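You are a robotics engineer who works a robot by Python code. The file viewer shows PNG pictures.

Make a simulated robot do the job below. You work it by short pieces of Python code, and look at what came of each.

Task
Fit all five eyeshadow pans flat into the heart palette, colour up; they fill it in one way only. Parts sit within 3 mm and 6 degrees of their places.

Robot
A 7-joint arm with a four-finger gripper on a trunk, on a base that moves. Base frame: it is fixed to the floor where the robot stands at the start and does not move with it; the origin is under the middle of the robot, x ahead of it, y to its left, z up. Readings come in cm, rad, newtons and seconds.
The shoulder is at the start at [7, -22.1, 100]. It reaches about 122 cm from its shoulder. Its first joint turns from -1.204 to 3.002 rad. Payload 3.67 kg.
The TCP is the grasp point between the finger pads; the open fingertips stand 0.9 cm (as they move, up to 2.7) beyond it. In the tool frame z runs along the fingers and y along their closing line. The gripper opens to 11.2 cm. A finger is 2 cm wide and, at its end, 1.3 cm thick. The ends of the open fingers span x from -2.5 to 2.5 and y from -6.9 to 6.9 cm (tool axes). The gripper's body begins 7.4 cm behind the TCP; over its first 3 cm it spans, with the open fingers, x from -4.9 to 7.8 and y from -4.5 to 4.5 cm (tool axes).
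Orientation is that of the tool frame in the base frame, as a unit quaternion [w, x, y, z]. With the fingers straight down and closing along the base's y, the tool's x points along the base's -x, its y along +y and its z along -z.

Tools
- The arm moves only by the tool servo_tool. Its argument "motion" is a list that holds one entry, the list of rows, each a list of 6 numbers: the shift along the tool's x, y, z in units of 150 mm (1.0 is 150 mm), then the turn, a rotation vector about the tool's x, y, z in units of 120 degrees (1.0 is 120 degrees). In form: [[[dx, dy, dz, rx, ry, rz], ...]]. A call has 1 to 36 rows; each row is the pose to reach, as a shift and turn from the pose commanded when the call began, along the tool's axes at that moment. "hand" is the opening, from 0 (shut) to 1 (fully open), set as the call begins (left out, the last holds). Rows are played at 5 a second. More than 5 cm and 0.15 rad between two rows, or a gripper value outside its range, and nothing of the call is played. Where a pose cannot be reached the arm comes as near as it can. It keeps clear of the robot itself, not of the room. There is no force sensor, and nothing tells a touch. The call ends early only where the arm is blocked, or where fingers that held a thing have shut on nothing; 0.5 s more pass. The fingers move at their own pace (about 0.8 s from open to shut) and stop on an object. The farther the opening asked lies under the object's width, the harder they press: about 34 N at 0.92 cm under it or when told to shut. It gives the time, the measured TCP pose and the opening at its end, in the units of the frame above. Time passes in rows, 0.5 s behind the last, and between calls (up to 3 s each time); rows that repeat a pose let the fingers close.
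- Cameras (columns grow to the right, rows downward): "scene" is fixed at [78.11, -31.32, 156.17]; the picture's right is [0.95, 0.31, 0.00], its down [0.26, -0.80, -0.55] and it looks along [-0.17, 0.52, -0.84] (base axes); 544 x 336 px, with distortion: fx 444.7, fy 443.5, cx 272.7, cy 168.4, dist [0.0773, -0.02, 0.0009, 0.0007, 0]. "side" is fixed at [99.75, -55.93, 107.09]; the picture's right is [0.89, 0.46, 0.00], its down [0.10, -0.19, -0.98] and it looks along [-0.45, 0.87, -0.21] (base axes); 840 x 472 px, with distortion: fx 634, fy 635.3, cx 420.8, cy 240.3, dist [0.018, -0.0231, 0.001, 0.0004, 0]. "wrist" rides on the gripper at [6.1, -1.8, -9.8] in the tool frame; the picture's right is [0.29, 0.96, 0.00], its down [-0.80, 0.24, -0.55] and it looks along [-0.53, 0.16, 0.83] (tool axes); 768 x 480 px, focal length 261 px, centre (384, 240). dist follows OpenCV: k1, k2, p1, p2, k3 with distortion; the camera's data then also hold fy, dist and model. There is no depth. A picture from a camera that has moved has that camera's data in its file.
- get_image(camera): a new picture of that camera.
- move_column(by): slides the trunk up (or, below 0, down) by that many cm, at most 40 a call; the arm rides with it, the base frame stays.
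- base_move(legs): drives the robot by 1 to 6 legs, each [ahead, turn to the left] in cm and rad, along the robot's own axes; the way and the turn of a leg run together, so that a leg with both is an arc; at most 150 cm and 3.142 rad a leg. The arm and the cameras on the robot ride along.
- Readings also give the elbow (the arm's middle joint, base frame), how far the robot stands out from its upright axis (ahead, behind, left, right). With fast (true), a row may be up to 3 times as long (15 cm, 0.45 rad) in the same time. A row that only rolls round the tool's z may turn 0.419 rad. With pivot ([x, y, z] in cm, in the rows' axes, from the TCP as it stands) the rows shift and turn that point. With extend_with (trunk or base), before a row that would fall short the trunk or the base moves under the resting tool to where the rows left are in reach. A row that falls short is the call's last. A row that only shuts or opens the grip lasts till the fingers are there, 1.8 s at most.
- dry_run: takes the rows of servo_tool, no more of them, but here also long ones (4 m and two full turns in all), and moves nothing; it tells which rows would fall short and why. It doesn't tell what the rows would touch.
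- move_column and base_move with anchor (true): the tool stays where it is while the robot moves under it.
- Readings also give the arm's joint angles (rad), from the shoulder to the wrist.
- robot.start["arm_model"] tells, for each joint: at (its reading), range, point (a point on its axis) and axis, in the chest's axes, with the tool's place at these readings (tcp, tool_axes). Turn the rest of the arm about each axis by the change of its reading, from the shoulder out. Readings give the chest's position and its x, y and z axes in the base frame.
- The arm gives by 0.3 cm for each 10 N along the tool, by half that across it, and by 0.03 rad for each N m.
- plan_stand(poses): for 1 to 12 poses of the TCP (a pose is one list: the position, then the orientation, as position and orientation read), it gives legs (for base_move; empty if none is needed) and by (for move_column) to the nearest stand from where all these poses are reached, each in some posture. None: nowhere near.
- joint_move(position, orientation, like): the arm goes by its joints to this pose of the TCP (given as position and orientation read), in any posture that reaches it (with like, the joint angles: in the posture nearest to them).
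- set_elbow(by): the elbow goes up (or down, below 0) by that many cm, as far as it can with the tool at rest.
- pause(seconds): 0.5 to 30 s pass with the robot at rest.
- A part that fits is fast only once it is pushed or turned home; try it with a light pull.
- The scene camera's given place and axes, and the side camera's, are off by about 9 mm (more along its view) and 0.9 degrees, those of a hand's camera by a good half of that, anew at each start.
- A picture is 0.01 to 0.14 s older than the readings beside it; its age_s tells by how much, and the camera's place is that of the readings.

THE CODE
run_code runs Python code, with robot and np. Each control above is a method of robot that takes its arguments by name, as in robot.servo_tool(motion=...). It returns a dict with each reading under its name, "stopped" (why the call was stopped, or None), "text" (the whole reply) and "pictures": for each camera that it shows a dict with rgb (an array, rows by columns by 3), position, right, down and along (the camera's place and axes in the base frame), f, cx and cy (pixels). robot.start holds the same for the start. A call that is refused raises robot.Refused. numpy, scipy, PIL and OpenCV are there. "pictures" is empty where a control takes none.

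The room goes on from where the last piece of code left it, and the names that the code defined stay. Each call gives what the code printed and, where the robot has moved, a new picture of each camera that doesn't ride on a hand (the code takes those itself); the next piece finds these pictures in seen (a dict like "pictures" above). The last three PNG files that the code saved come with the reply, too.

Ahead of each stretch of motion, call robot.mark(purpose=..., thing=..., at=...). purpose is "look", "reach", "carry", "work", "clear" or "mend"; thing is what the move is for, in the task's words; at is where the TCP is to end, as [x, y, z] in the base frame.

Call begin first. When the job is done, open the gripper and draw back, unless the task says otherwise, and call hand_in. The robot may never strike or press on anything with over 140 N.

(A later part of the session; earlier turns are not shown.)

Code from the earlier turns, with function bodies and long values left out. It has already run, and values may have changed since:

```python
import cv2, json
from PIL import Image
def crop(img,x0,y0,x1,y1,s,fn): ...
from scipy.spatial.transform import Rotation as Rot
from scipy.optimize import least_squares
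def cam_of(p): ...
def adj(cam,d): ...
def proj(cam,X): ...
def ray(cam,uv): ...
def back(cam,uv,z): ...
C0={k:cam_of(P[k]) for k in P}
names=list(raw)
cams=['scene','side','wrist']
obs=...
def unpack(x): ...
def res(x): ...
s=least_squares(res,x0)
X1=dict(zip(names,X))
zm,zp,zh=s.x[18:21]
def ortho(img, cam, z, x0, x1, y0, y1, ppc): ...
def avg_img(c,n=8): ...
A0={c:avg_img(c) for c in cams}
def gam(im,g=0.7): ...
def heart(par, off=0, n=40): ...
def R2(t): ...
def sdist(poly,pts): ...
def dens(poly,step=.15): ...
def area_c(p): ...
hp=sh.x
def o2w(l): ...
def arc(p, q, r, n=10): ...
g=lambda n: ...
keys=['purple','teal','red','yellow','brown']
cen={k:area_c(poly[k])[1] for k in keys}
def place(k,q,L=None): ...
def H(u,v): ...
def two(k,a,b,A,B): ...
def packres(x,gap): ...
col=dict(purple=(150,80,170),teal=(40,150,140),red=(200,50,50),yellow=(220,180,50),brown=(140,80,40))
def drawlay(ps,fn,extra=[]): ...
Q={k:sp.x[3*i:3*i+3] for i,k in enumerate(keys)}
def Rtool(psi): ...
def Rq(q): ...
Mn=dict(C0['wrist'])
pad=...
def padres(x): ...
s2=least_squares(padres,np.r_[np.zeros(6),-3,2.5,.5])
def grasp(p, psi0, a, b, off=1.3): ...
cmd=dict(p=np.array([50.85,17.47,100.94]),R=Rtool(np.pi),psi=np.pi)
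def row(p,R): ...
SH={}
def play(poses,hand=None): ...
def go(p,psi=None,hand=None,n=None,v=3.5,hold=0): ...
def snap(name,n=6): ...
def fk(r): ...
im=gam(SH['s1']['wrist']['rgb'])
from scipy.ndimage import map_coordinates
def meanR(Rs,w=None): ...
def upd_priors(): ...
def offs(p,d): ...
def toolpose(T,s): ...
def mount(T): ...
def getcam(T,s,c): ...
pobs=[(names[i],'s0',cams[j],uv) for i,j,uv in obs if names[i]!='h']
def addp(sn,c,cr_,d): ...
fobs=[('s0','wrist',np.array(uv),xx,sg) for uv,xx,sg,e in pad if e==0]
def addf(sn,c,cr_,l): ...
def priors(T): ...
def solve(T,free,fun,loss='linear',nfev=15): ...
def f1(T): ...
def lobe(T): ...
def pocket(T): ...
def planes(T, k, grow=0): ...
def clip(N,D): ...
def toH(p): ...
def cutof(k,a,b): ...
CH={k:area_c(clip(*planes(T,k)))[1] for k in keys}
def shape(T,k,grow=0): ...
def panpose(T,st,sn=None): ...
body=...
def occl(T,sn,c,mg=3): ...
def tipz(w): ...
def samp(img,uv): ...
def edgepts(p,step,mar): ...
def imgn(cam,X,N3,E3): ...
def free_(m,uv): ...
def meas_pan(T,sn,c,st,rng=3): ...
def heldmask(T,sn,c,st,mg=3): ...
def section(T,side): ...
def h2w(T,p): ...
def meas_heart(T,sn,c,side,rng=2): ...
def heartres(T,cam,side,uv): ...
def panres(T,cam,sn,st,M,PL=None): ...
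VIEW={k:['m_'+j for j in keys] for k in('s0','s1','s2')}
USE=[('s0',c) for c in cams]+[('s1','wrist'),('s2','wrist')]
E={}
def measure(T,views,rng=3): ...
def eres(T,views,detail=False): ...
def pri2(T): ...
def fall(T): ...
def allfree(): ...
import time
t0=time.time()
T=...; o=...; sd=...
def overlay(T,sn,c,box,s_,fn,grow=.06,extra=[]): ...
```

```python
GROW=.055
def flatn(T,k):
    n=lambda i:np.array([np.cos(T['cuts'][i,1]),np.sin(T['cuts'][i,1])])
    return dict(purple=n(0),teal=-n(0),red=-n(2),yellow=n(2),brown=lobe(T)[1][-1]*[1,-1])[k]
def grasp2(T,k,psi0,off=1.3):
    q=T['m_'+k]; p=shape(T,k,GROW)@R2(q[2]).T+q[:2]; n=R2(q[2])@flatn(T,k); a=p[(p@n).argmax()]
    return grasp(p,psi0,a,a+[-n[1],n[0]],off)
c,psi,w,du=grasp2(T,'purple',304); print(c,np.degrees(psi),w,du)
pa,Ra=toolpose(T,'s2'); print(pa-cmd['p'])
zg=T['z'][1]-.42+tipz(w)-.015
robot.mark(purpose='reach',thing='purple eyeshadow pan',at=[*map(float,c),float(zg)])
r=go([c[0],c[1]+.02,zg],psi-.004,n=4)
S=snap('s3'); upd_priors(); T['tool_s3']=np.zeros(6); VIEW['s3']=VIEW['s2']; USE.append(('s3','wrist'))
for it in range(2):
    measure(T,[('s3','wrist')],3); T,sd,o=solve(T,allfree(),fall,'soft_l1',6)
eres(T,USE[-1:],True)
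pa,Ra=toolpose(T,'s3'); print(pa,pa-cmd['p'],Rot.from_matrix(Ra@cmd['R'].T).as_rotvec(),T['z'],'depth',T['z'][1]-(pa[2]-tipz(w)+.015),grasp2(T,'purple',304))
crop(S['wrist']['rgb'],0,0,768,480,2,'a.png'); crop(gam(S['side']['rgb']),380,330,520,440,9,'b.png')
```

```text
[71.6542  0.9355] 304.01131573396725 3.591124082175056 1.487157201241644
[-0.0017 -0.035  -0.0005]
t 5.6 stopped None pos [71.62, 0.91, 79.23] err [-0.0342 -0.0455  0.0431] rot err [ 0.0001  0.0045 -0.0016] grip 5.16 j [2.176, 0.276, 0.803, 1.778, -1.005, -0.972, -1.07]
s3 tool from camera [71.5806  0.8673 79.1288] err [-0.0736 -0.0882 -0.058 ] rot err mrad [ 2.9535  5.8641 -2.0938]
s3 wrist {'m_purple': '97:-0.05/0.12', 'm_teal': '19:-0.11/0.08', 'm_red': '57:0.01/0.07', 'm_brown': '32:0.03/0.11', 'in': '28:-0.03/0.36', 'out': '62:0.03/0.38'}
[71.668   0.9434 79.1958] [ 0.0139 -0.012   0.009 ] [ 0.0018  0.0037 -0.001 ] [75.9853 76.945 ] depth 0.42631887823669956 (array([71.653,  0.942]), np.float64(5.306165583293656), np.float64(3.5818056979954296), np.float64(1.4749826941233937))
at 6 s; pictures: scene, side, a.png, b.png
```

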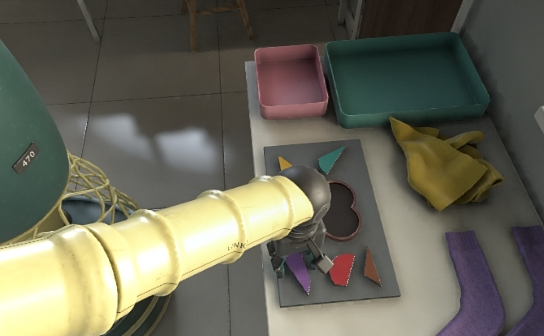

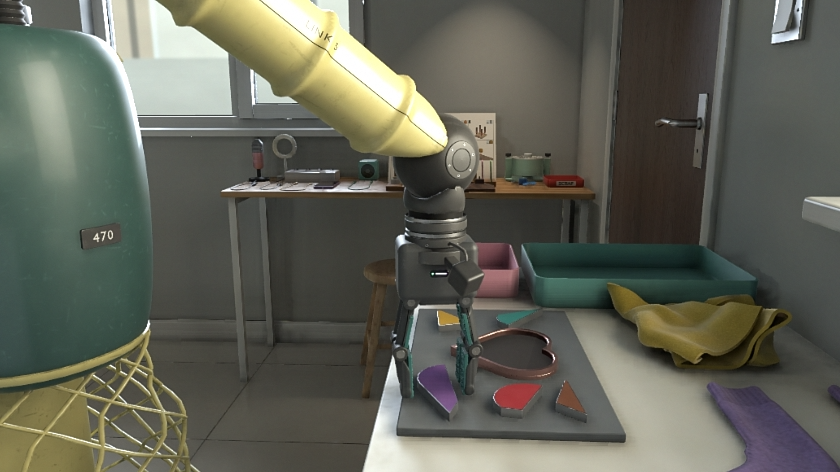

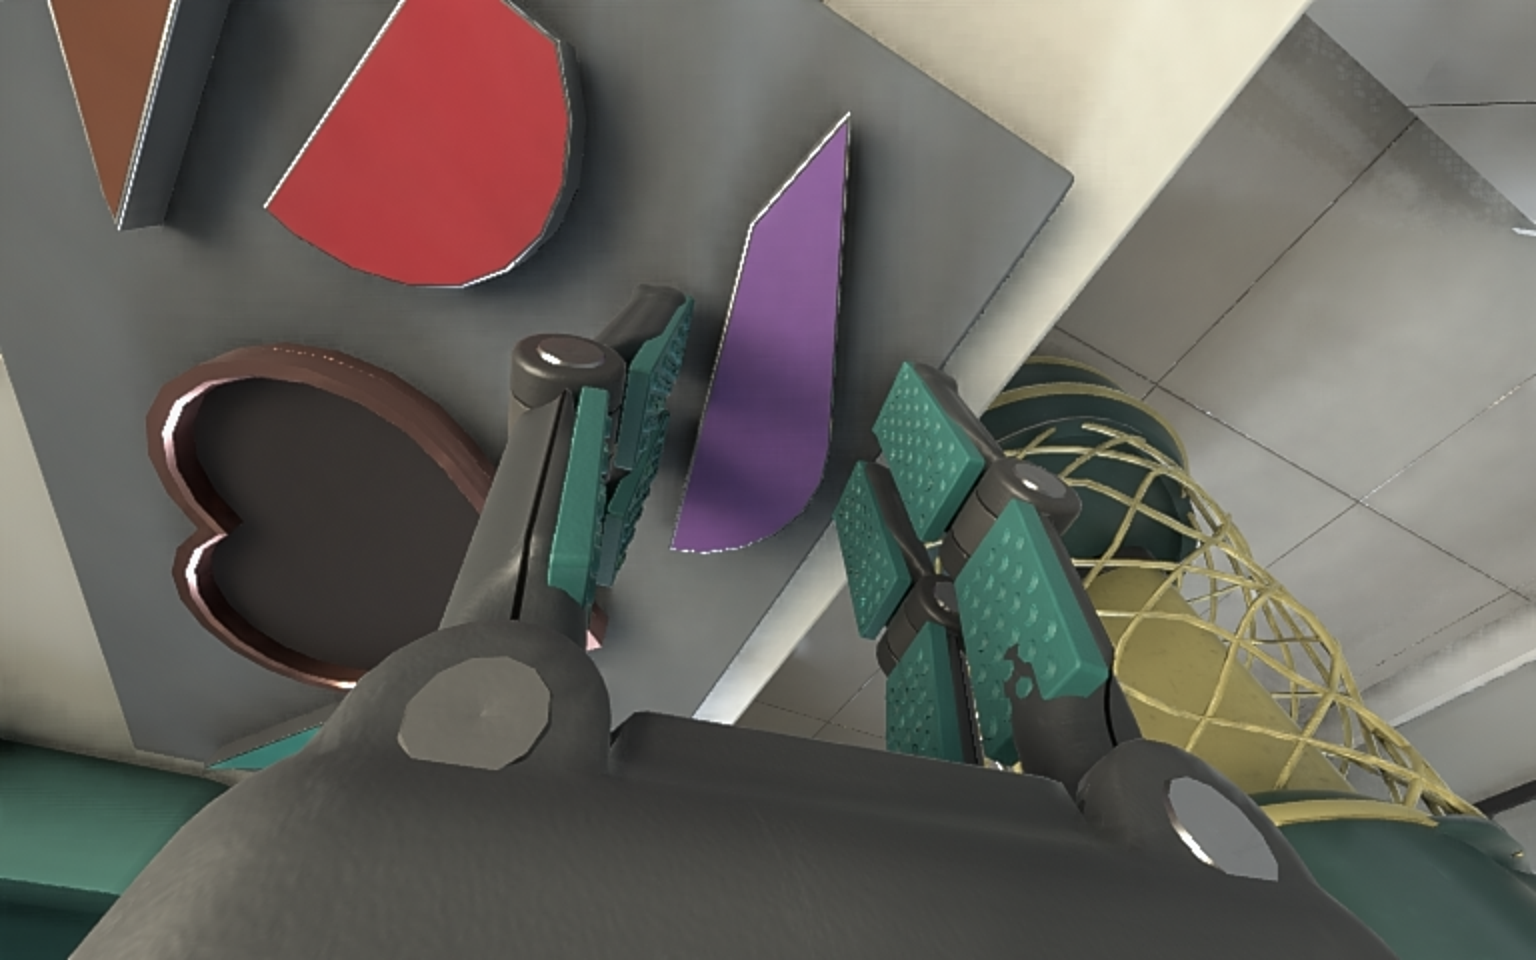

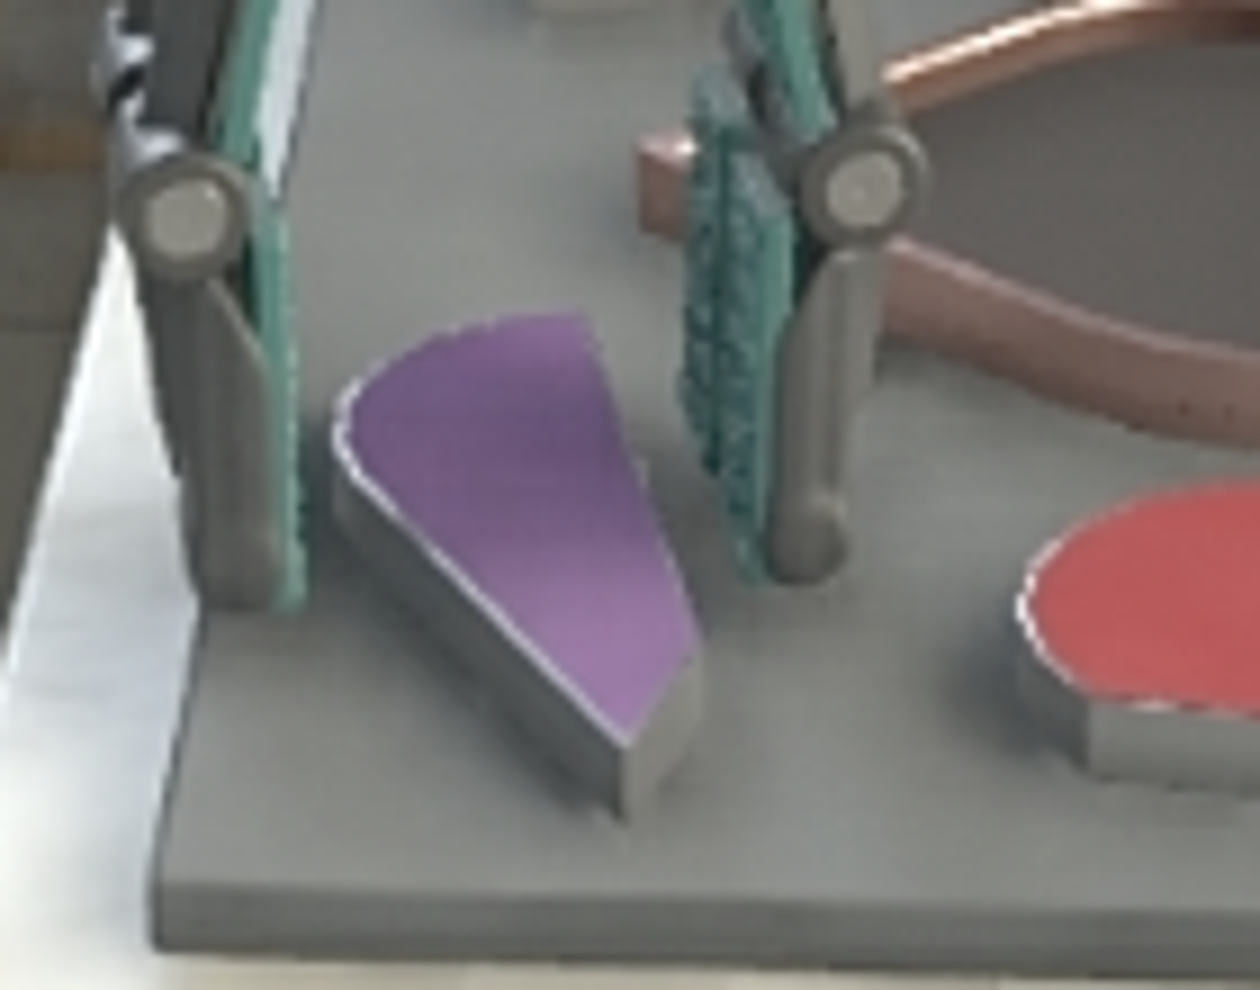

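```python
def grip(wd): return play([(cmd['p'],cmd['R'])],wd/11.2)
def init_held(T,k,sn,st=None):
    p,R=toolpose(T,sn); pp,Rp=panpose(T,'m_'+k); M=np.diag([1,-1,-1.])@R.T@Rp
    T[st or 'g_'+k]=np.r_[R.T@(pp-p),np.arctan2(M[1,0],M[0,0]),0,0]
def look(sn,view,free=(),rngs=(5,3,2),full=True):
    global T,sd
    S=snap(sn); upd_priors(); T['tool_'+sn]=np.zeros(6); VIEW[sn]=view; v=[(sn,'wrist')]; USE.append(v[0])
    for rg in rngs:
        measure(T,v,rg); T,sd,o=solve(T,['tool_'+sn]+list(free),lambda U:np.concatenate([U['tool_'+sn]/[.03,.03,.03,.001,.001,.001]]+pri2(U)+[(U[k][2:3]-T[k][2])/.1 for k in free if k[0]=='g']+eres(U,v)),'soft_l1',10)
    if full: T,sd,o=solve(T,allfree(),fall,'soft_l1',5)
    eres(T,v,True); pa,Ra=toolpose(T,sn); print('tool',pa,'err',pa-cmd['p'],Rot.from_matrix(Ra@cmd['R'].T).as_rotvec(),'corr',T['tool_'+sn])
    for k in free: print(k,T[k],sd[k])
    return S
r=grip(w-.6)
init_held(T,'purple','s3'); print(T['g_purple'])
S=look('s4',['g_purple']+['m_'+k for k in keys[1:]],['g_purple'])
overlay(T,'s4','wrist',(300,45,500,310),5,'a.png'); overlay(T,'s4','side',(380,330,520,440),9,'b.png')
```

```text
t 6.4 stopped None pos [71.66, 1.0, 79.32] err [0.0058 0.0445 0.1331] rot err [ 0.0009  0.0018 -0.0016] grip 3.66 j [2.171, 0.281, 0.812, 1.778, -1.011, -0.979, -1.066]
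[ 0.1402 -0.316   2.2497  2.6639  0.      0.    ]
s4 tool from camera [71.6336  1.0469 79.3304] err [-0.0206  0.0914  0.1435] rot err mrad [ 4.1823  5.1762 -3.6277]
s4 wrist {'g_purple': '60:0.01/0.11', 'm_teal': '24:-0.07/0.09', 'm_red': '57:0.02/0.07', 'm_brown': '33:0.05/0.14', 'in': '29:0.02/0.30', 'out': '59:0.05/0.39'}
tool [71.6554  1.0383 79.2991] err [0.0013 0.0828 0.1122] [ 0.0027  0.003  -0.0011] corr [-0.005  -0.0338 -0.0075 -0.0004  0.0003  0.0001]
g_purple [ 0.2461 -0.3236  2.3451  2.6544 -0.0038  0.0047] [0.0251 0.0173 0.0747 0.0032 0.0142 0.0118]
at 6 s; pictures: scene, side, a.png, b.png
```

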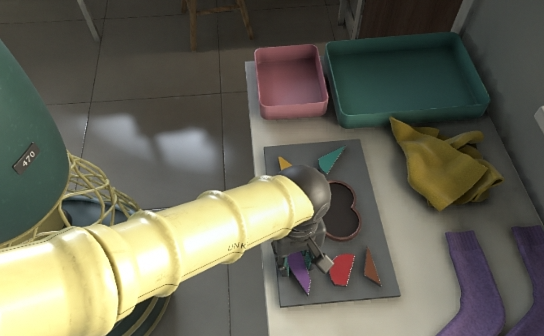

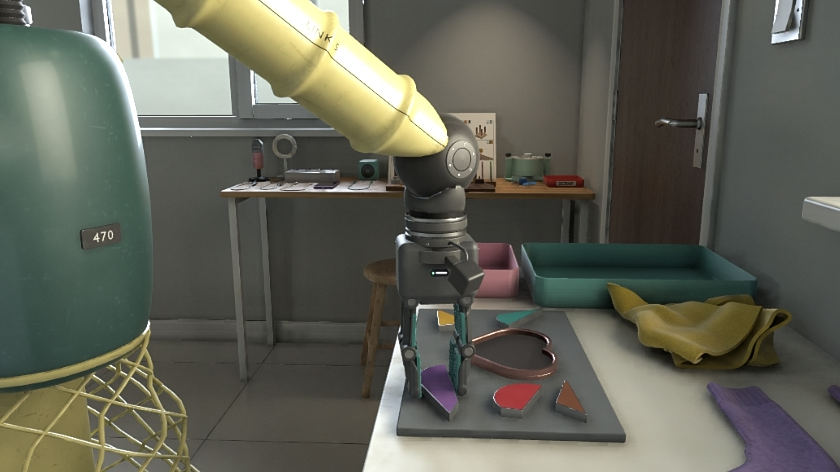

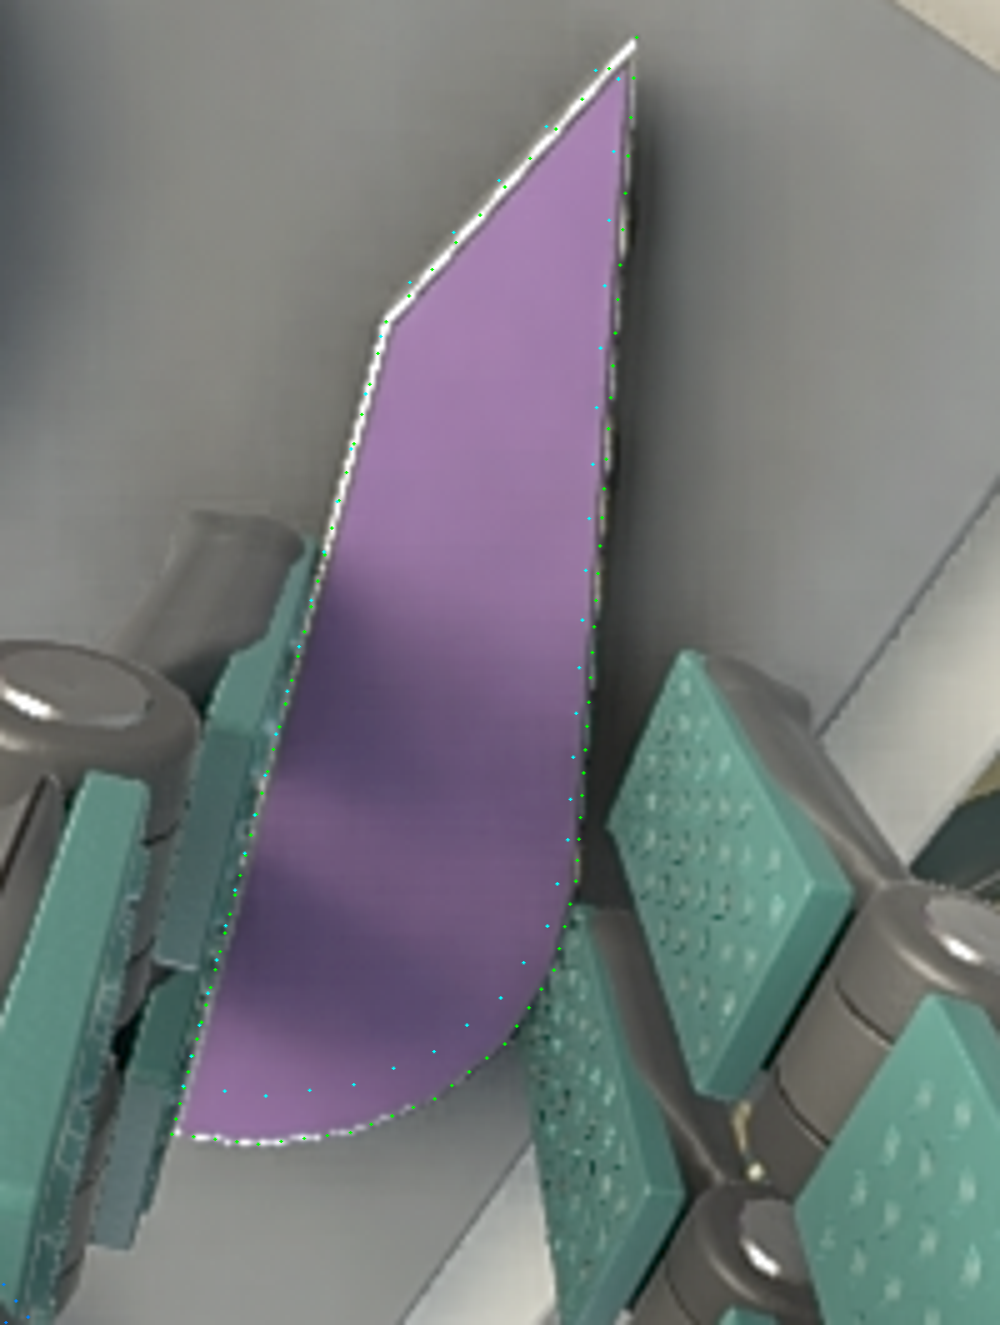

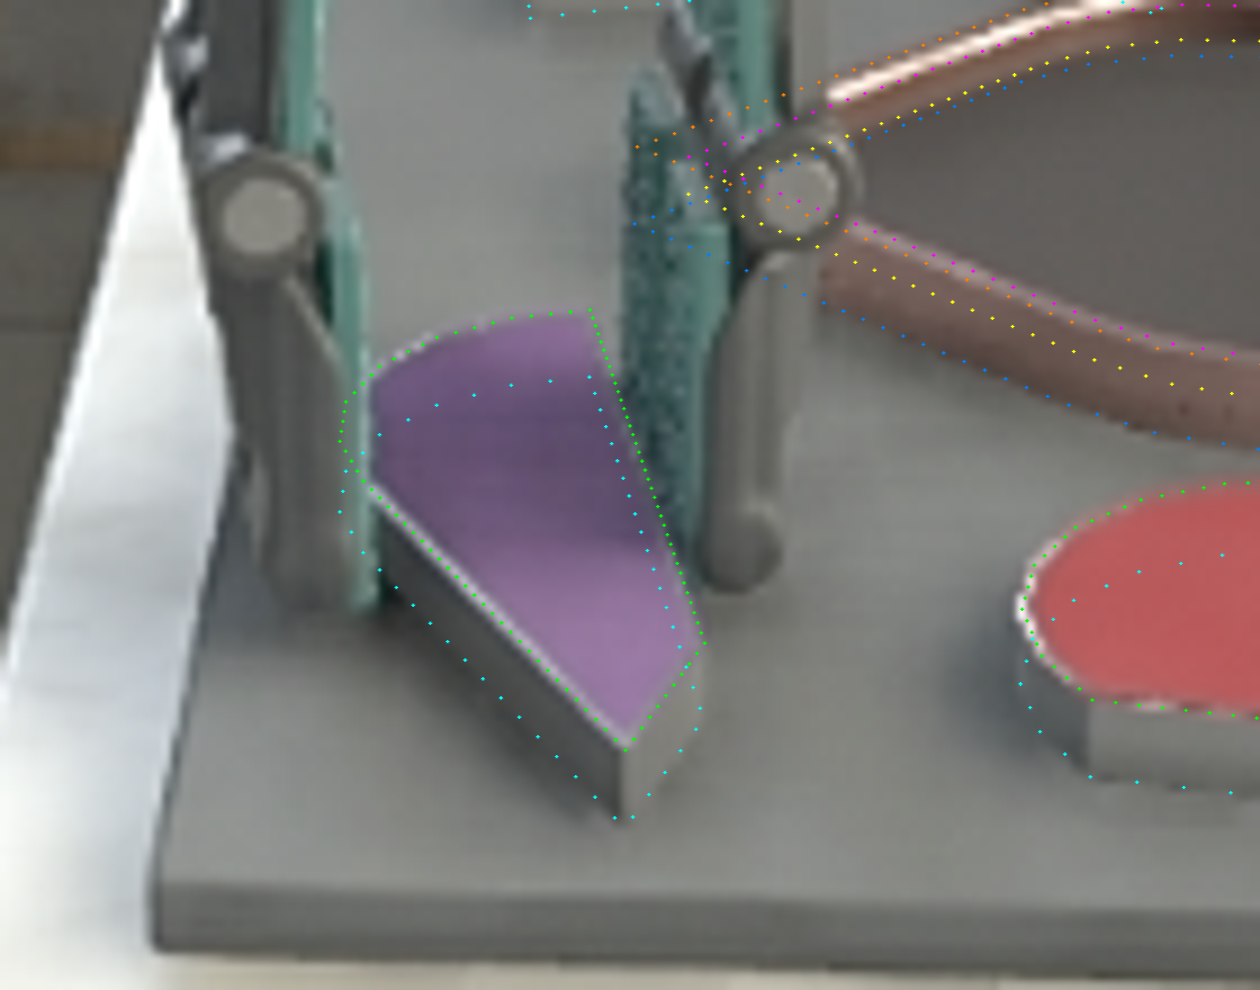

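```python
def fly(p,psi,ztop,hand=None,up=(.35,.8),R=None):
    p=np.array(p,float); p0=cmd['p'].copy(); s0=cmd['psi']
    n=max(3,int(np.ceil(np.linalg.norm((p-p0)[:2])/3.))+1,int(np.ceil(abs(psi-s0)/.143))+1)
    w=np.ones(n); w[0]=w[-1]=.5; t=np.cumsum(w)/w.sum()
    ps=[(np.r_[p0[:2],p0[2]+(ztop-p0[2])*u],cmd['R']) for u in up]
    for i,u in enumerate(t):
        z=ztop+(p[2]-ztop)*{n-1:.75,n-2:.25}.get(i,0); ps.append((np.r_[(p0+(p-p0)*u)[:2],z],Rtool(s0+(psi-s0)*u)))
    ps.append((p,Rtool(psi) if R is None else R))
    r=play(ps,hand); cmd['psi']=psi; return r
def goal(T,k,d=(0,0,0),h=0,st=None):
    # tool pose that puts the held pan at its place (+d in the heart frame), h above the floor, level
    q=T[st or 'g_'+k]; Rg=Rot.from_rotvec([q[4],q[5],0]).as_matrix()@np.diag([1,-1,-1.])@Rot.from_rotvec([0,0,q[3]]).as_matrix()
    Rw=Rot.from_rotvec([0,0,T['hpose'][2]+d[2]]).as_matrix(); pw=np.r_[h2w(T,CH[k]+d[:2]),T['z'][1]+T['zin'][0]+h]
    R=Rw@Rg.T; psi=np.arctan2(R[1,0],R[0,0])%(2*np.pi)
    return pw-Rtool(psi)@q[:3],psi,pw-R@q[:3],R
def status(T,sn):
    out={}
    for st in VIEW[sn]:
        if st[0]=='m': continue
        k=st.split('_')[1]; p,R=panpose(T,st,sn); sh_=shape(T,k,GROW); W=p+np.c_[sh_,0*sh_[:,0]-.8]@R.T
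        out[k]=(W[:,:2]-T['hpose'][:2])@R2(T['hpose'][2]); hh=W[:,2]+.8-T['z'][1]-T['zin'][0]
        print(st,'offset mm',10*((p[:2]-T['hpose'][:2])@R2(T['hpose'][2])-CH[k]),'deg %.2f'%np.degrees((np.arctan2(R[1,0],R[0,0])-T['hpose'][2]+np.pi)%(2*np.pi)-np.pi),'height %.2f..%.2f'%(hh.min(),hh.max()))
    for k,p in out.items():
        print('  ',k,'wall gap mm %.2f'%(-10*sdist(pocket(T),dens(p)).max()),{j:round(10*float(min(sdist(q,dens(p)).min(),sdist(p,dens(q)).min())),2) for j,q in out.items() if j!=k})
    return out
p,psi,_,_=goal(T,'purple',np.array([.02,-.06,0]),1.15); print(p,np.degrees(psi))
robot.mark(purpose='carry',thing='purple eyeshadow pan',at=[float(p[0]),float(p[1]),float(p[2]-1.05)])
r=fly(p,psi,82.2)
T['g2_purple']=T['g_purple'].copy()
S=look('s5',['g2_purple']+['m_'+k for k in keys[1:]],['g2_purple']); status(T,'s5')
for k in ['he','z','hs','hpose','gap','hz']: print(k,T[k])
overlay(T,'s5','wrist',(220,60,480,350),5,'a.png'); overlay(T,'s5','side',(435,300,575,390),10,'b.png')
```

```text
[73.4947 16.9017 80.9058] 232.24856776180582
t 9.3 stopped None pos [73.62, 17.02, 80.96] err [0.1253 0.1183 0.0542] rot err [-0.0027  0.0009 -0.0007] grip 3.66 j [2.241, -0.099, 0.712, 1.527, -0.627, -0.922, 0.054]
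s5 tool from camera [73.6113 16.9829 80.8623] err [ 0.1166  0.0812 -0.0434] rot err mrad [ 0.1853 -1.5069 -3.4119]
s5 wrist {'g2_purple': '51:-0.00/0.10', 'm_red': '9:-0.46/0.23', 'm_yellow': '68:-0.12/0.10', 'm_brown': '33:-0.06/0.17', 'in': '31:0.16/0.36', 'out': '61:0.04/0.22'}
tool [73.6385 17.0046 80.9496] err [0.1438 0.1029 0.0438] [-0.0023  0.0002  0.0006] corr [-0.0042  0.011   0.0397  0.0001  0.0002  0.0013]
g2_purple [ 0.257  -0.3053  2.3779  2.6554 -0.0023  0.0018] [0.0217 0.0166 0.074  0.0034 0.0149 0.0119]
g2_purple offset mm [2.0375 0.0144] deg 0.12 height 1.18..1.22
   purple wall gap mm -1.22 {}
he [-0.1453 -0.0611  0.1115 -0.0052  0.0034  0.004 ]
z [75.9996 76.928 ]
hs [7.8402 2.617  3.6881 2.3645]
hpose [69.5585 11.094   0.4243]
gap [0.1    0.1029]
hz [0.4456 1.1301 0.5079 0.1008 0.0117]
at 9 s; pictures: scene, side, a.png, b.png
```

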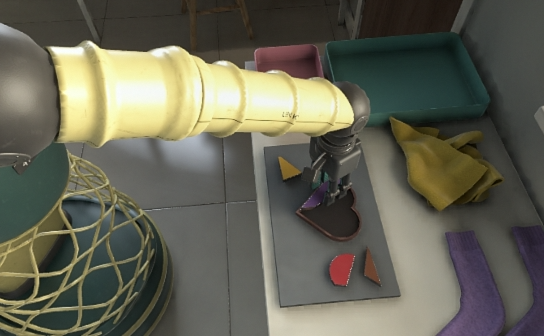

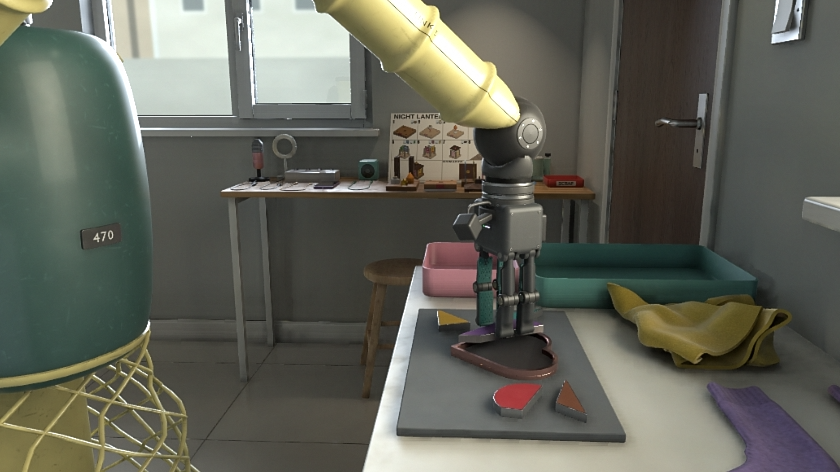

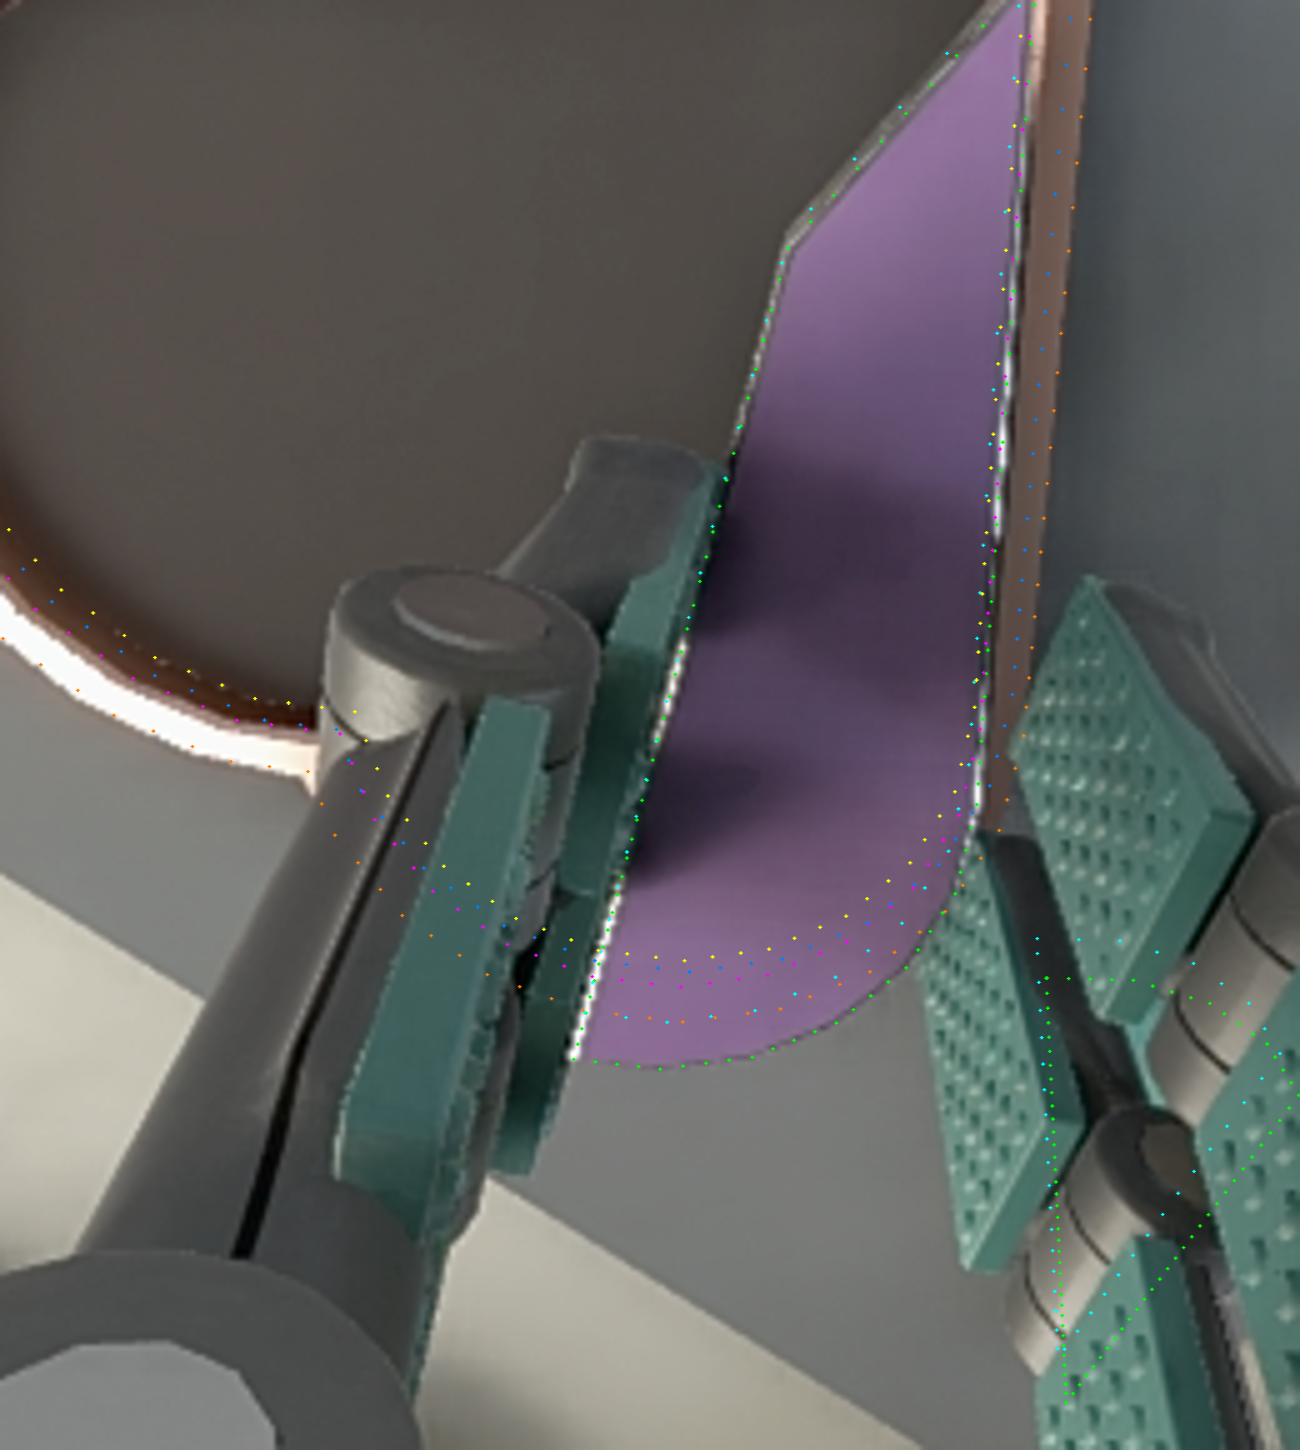

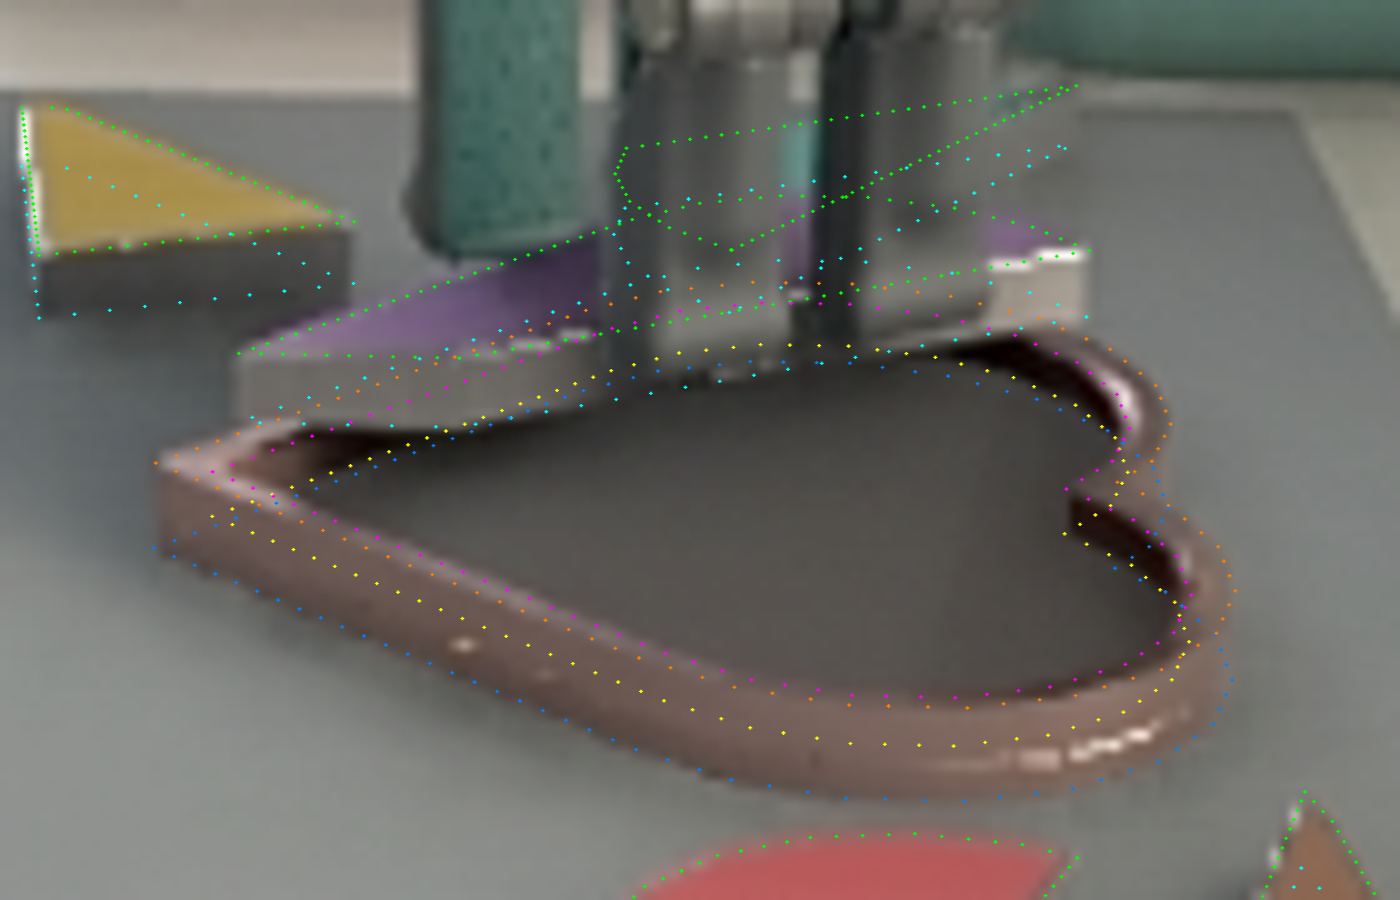

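```python
T['pb']=np.zeros((3,3)); T['pp']=np.zeros((3,2))
def getcam(T,s,c):
    if c!='wrist': m=adj(C0[c],T[c])
    else:
        p,R=toolpose(T,s); m=mount(T); m['c']=p+R@m['c']; m['R']=R@m['R']
    d=T['pp'][cams.index(c)]; m['cx']=m['cx']+d[0]; m['cy']=m['cy']+d[1]; return m
def eres(T,views,detail=False):
    r=[]; PL={k:planes(T,k) for k in keys}
    for sn,c in views:
        cam=getcam(T,sn,c); dd={}; b=T['pb'][cams.index(c)]
        for st,M in E[sn,c].items():
            if len(M)<2: continue
            x=heartres(T,cam,st,M[:,:2])*M[:,2]-(b[1] if st=='out' else -b[2]) if st in('in','out') else panres(T,cam,sn,st,M,PL)-b[0]
            r.append(x/(.5 if st in('in','out') else .3)/(2 if sn=='s0' and c!='side' else 1)); dd[st]=f"{len(x)}:{np.median(x):.2f}/{x.std():.2f}"
        if detail: print(sn,c,dd)
    return r
def pri2(T):
    r=[(T['hz'][3:]-[.12,.05])/.05,(T['zin']-T['hz'][0])/.04,T['pb'].ravel()/.2,T['pp'].ravel()/.5]
    r+=[T[k][4:]/.01 for k in T if k[0]=='g' and '_' in k]
    r+=[(proj(getcam(T,sn,c),np.r_[T['pt_'+n],T['z'][0]-.04])-uv)/.7 for n,sn,c,uv in pobs if n[0]=='m']
    return r
for it in range(2):
    measure(T,USE,2); T,sd,o=solve(T,allfree(),fall,'soft_l1',8)
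eres(T,USE,True)
for k in allfree(): print(k,T[k].ravel(),sd[k])
status(T,'s5')
overlay(T,'s5','wrist',(150,0,480,240),5,'a.png')
overlay(T,'s3','wrist',(15,0,305,155),5,'b.png')
overlay(T,'s3','wrist',(65,160,255,350),7,'c.png')
```

```text
s0 scene {'m_purple': '101:-0.05/0.09', 'm_teal': '76:-0.07/0.14', 'm_red': '65:-0.05/0.11', 'm_yellow': '69:0.04/0.15', 'm_brown': '61:-0.03/0.21', 'in': '113:-0.13/0.31', 'out': '123:-0.00/0.42'}
s0 side {'m_purple': '102:-0.02/0.08', 'm_teal': '69:-0.00/0.09', 'm_red': '65:-0.02/0.10', 'm_yellow': '65:0.10/0.16', 'm_brown': '66:-0.05/0.14', 'in': '77:-0.05/0.34', 'out': '83:-0.01/0.28'}
s0 wrist {'m_purple': '10:-0.06/0.07', 'm_teal': '74:-0.36/0.15', 'm_yellow': '69:0.14/0.14', 'in': '6:-0.89/0.23', 'out': '33:-0.04/0.18'}
s1 wrist {'m_purple': '102:-0.02/0.07', 'm_teal': '77:0.04/0.07', 'm_red': '27:-0.08/0.09', 'm_yellow': '50:0.08/0.07', 'in': '40:0.02/0.34', 'out': '56:0.19/0.25'}
s2 wrist {'m_purple': '102:0.04/0.09', 'm_teal': '38:0.02/0.06', 'm_red': '61:0.02/0.07', 'm_brown': '36:-0.03/0.09', 'in': '24:0.01/0.28', 'out': '64:-0.06/0.33'}
s3 wrist {'m_purple': '96:-0.00/0.10', 'm_teal': '20:-0.03/0.09', 'm_red': '57:0.01/0.06', 'm_brown': '33:0.03/0.13', 'in': '27:-0.02/0.32', 'out': '61:-0.04/0.39'}
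s4 wrist {'g_purple': '61:-0.00/0.11', 'm_teal': '22:-0.05/0.09', 'm_red': '57:0.01/0.06', 'm_brown': '33:0.02/0.13', 'in': '29:-0.01/0.27', 'out': '59:-0.04/0.39'}
s5 wrist {'g2_purple': '51:0.00/0.10', 'm_red': '9:0.02/0.06', 'm_yellow': '69:-0.07/0.10', 'm_brown': '34:-0.08/0.17', 'in': '31:0.03/0.31', 'out': '61:-0.04/0.23'}
he [-0.1347 -0.0576  0.1219 -0.0048  0.0033  0.0037] [0.0169 0.0316 0.0533 0.001  0.001  0.001 ]
scene [ 1.2427 -0.227   0.3396  0.0152 -0.0155 -0.0014] [0.3416 0.2518 0.1591 0.0029 0.0039 0.0023]
side [ 0.025   0.2906 -0.2512 -0.003  -0.0085  0.001 ] [0.0906 0.0663 0.1122 0.0009 0.0014 0.0007]
tool_s1 [-0.0158 -0.0003 -0.0218 -0.0019  0.0006 -0.0003] [0.0183 0.0179 0.0183 0.001  0.0009 0.0006]
tool_s2 [-0.0157  0.0449  0.0246  0.      0.0001 -0.0011] [0.0173 0.0188 0.0165 0.0006 0.0007 0.0006]
tool_s0 [ 0.0229 -0.0023 -0.0094 -0.0002 -0.0007  0.0003] [0.0301 0.0271 0.027  0.0009 0.0009 0.0009]
fing_s0 [5.6532 0.8951] [0.0192 0.0494]
fing_s2 [2.6362 2.5755] [0.0181 0.0625]
fx [2.5044 0.5062] [0.0145 0.0148]
pt_mA [57.0413 25.0051] [0.081 0.097]
pt_mB [76.9094 33.9497] [0.0895 0.1271]
pt_mC [91.5713  1.303 ] [0.0686 0.1132]
pt_mD [71.8266 -7.5069] [0.0429 0.0433]
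z [76.0011 76.9302] [0.0642 0.0613]
hs [7.8481 2.6154 3.6938 2.3669] [0.0179 0.0059 0.0102 0.0052]
hpose [69.5482 11.0919  0.4247] [0.0211 0.0218 0.0014]
gap [0.107  0.1098] [0.0098 0.004 ]
cuts [ 2.8237 -1.088   3.637   0.3819  8.338  -0.2798] [0.0154 0.0009 0.0166 0.0017 0.0188 0.0021]
m_purple [72.0092  0.9869  1.6817] [0.0199 0.0287 0.0014]
m_teal [72.0763 25.5979 -2.2854] [0.0301 0.0463 0.0022]
m_red [80.4339  2.3707  3.3936] [0.0348 0.024  0.0024]
m_yellow [64.2315 20.4289 -2.3684] [0.0244 0.0343 0.0023]
m_brown [85.393   4.2294  2.8637] [0.0339 0.033  0.0019]
hz [0.4688 1.1165 0.4976 0.1103 0.0001] [0.0212 0.0297 0.0078 0.016  0.0175]
bias [0.339] [0.0514]
zin [0.4686] [0.0453]
tool_s3 [ 0.0196 -0.0113 -0.0072  0.0005  0.0002 -0.0003] [0.0171 0.0187 0.0168 0.0006 0.0006 0.0005]
g_purple [ 0.2722 -0.3166  2.3498  2.6547 -0.0054  0.0042] [0.0225 0.0147 0.0655 0.0021 0.008  0.0067]
tool_s4 [-0.0044 -0.038  -0.0127 -0.0003  0.0004 -0.0001] [0.0171 0.0191 0.0186 0.0006 0.0008 0.0006]
g2_purple [ 0.2677 -0.3032  2.3718  2.6553 -0.0021  0.0021] [0.0225 0.0152 0.0654 0.0023 0.0078 0.0067]
tool_s5 [-0.0071  0.0101  0.0352  0.0004  0.0002  0.0015] [0.0211 0.0213 0.0179 0.0009 0.0008 0.0007]
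pb [ 0.0955 -0.1865  0.0981  0.0603  0.0215  0.2222  0.0217  0.0591  0.2491] [0.0349 0.097  0.0971 0.0238 0.0876 0.1025 0.0411 0.1163 0.1545]
pp [ 0.0697  0.0279  0.0235 -0.0648  0.1713 -0.0411] [0.499  0.4959 0.4939 0.4997 0.2501 0.2819]
g2_purple offset mm [ 2.0223 -0.0531] deg 0.10 height 1.15..1.20
   purple wall gap mm -1.09 {}
at 9 s; pictures: a.png, b.png, c.png
```

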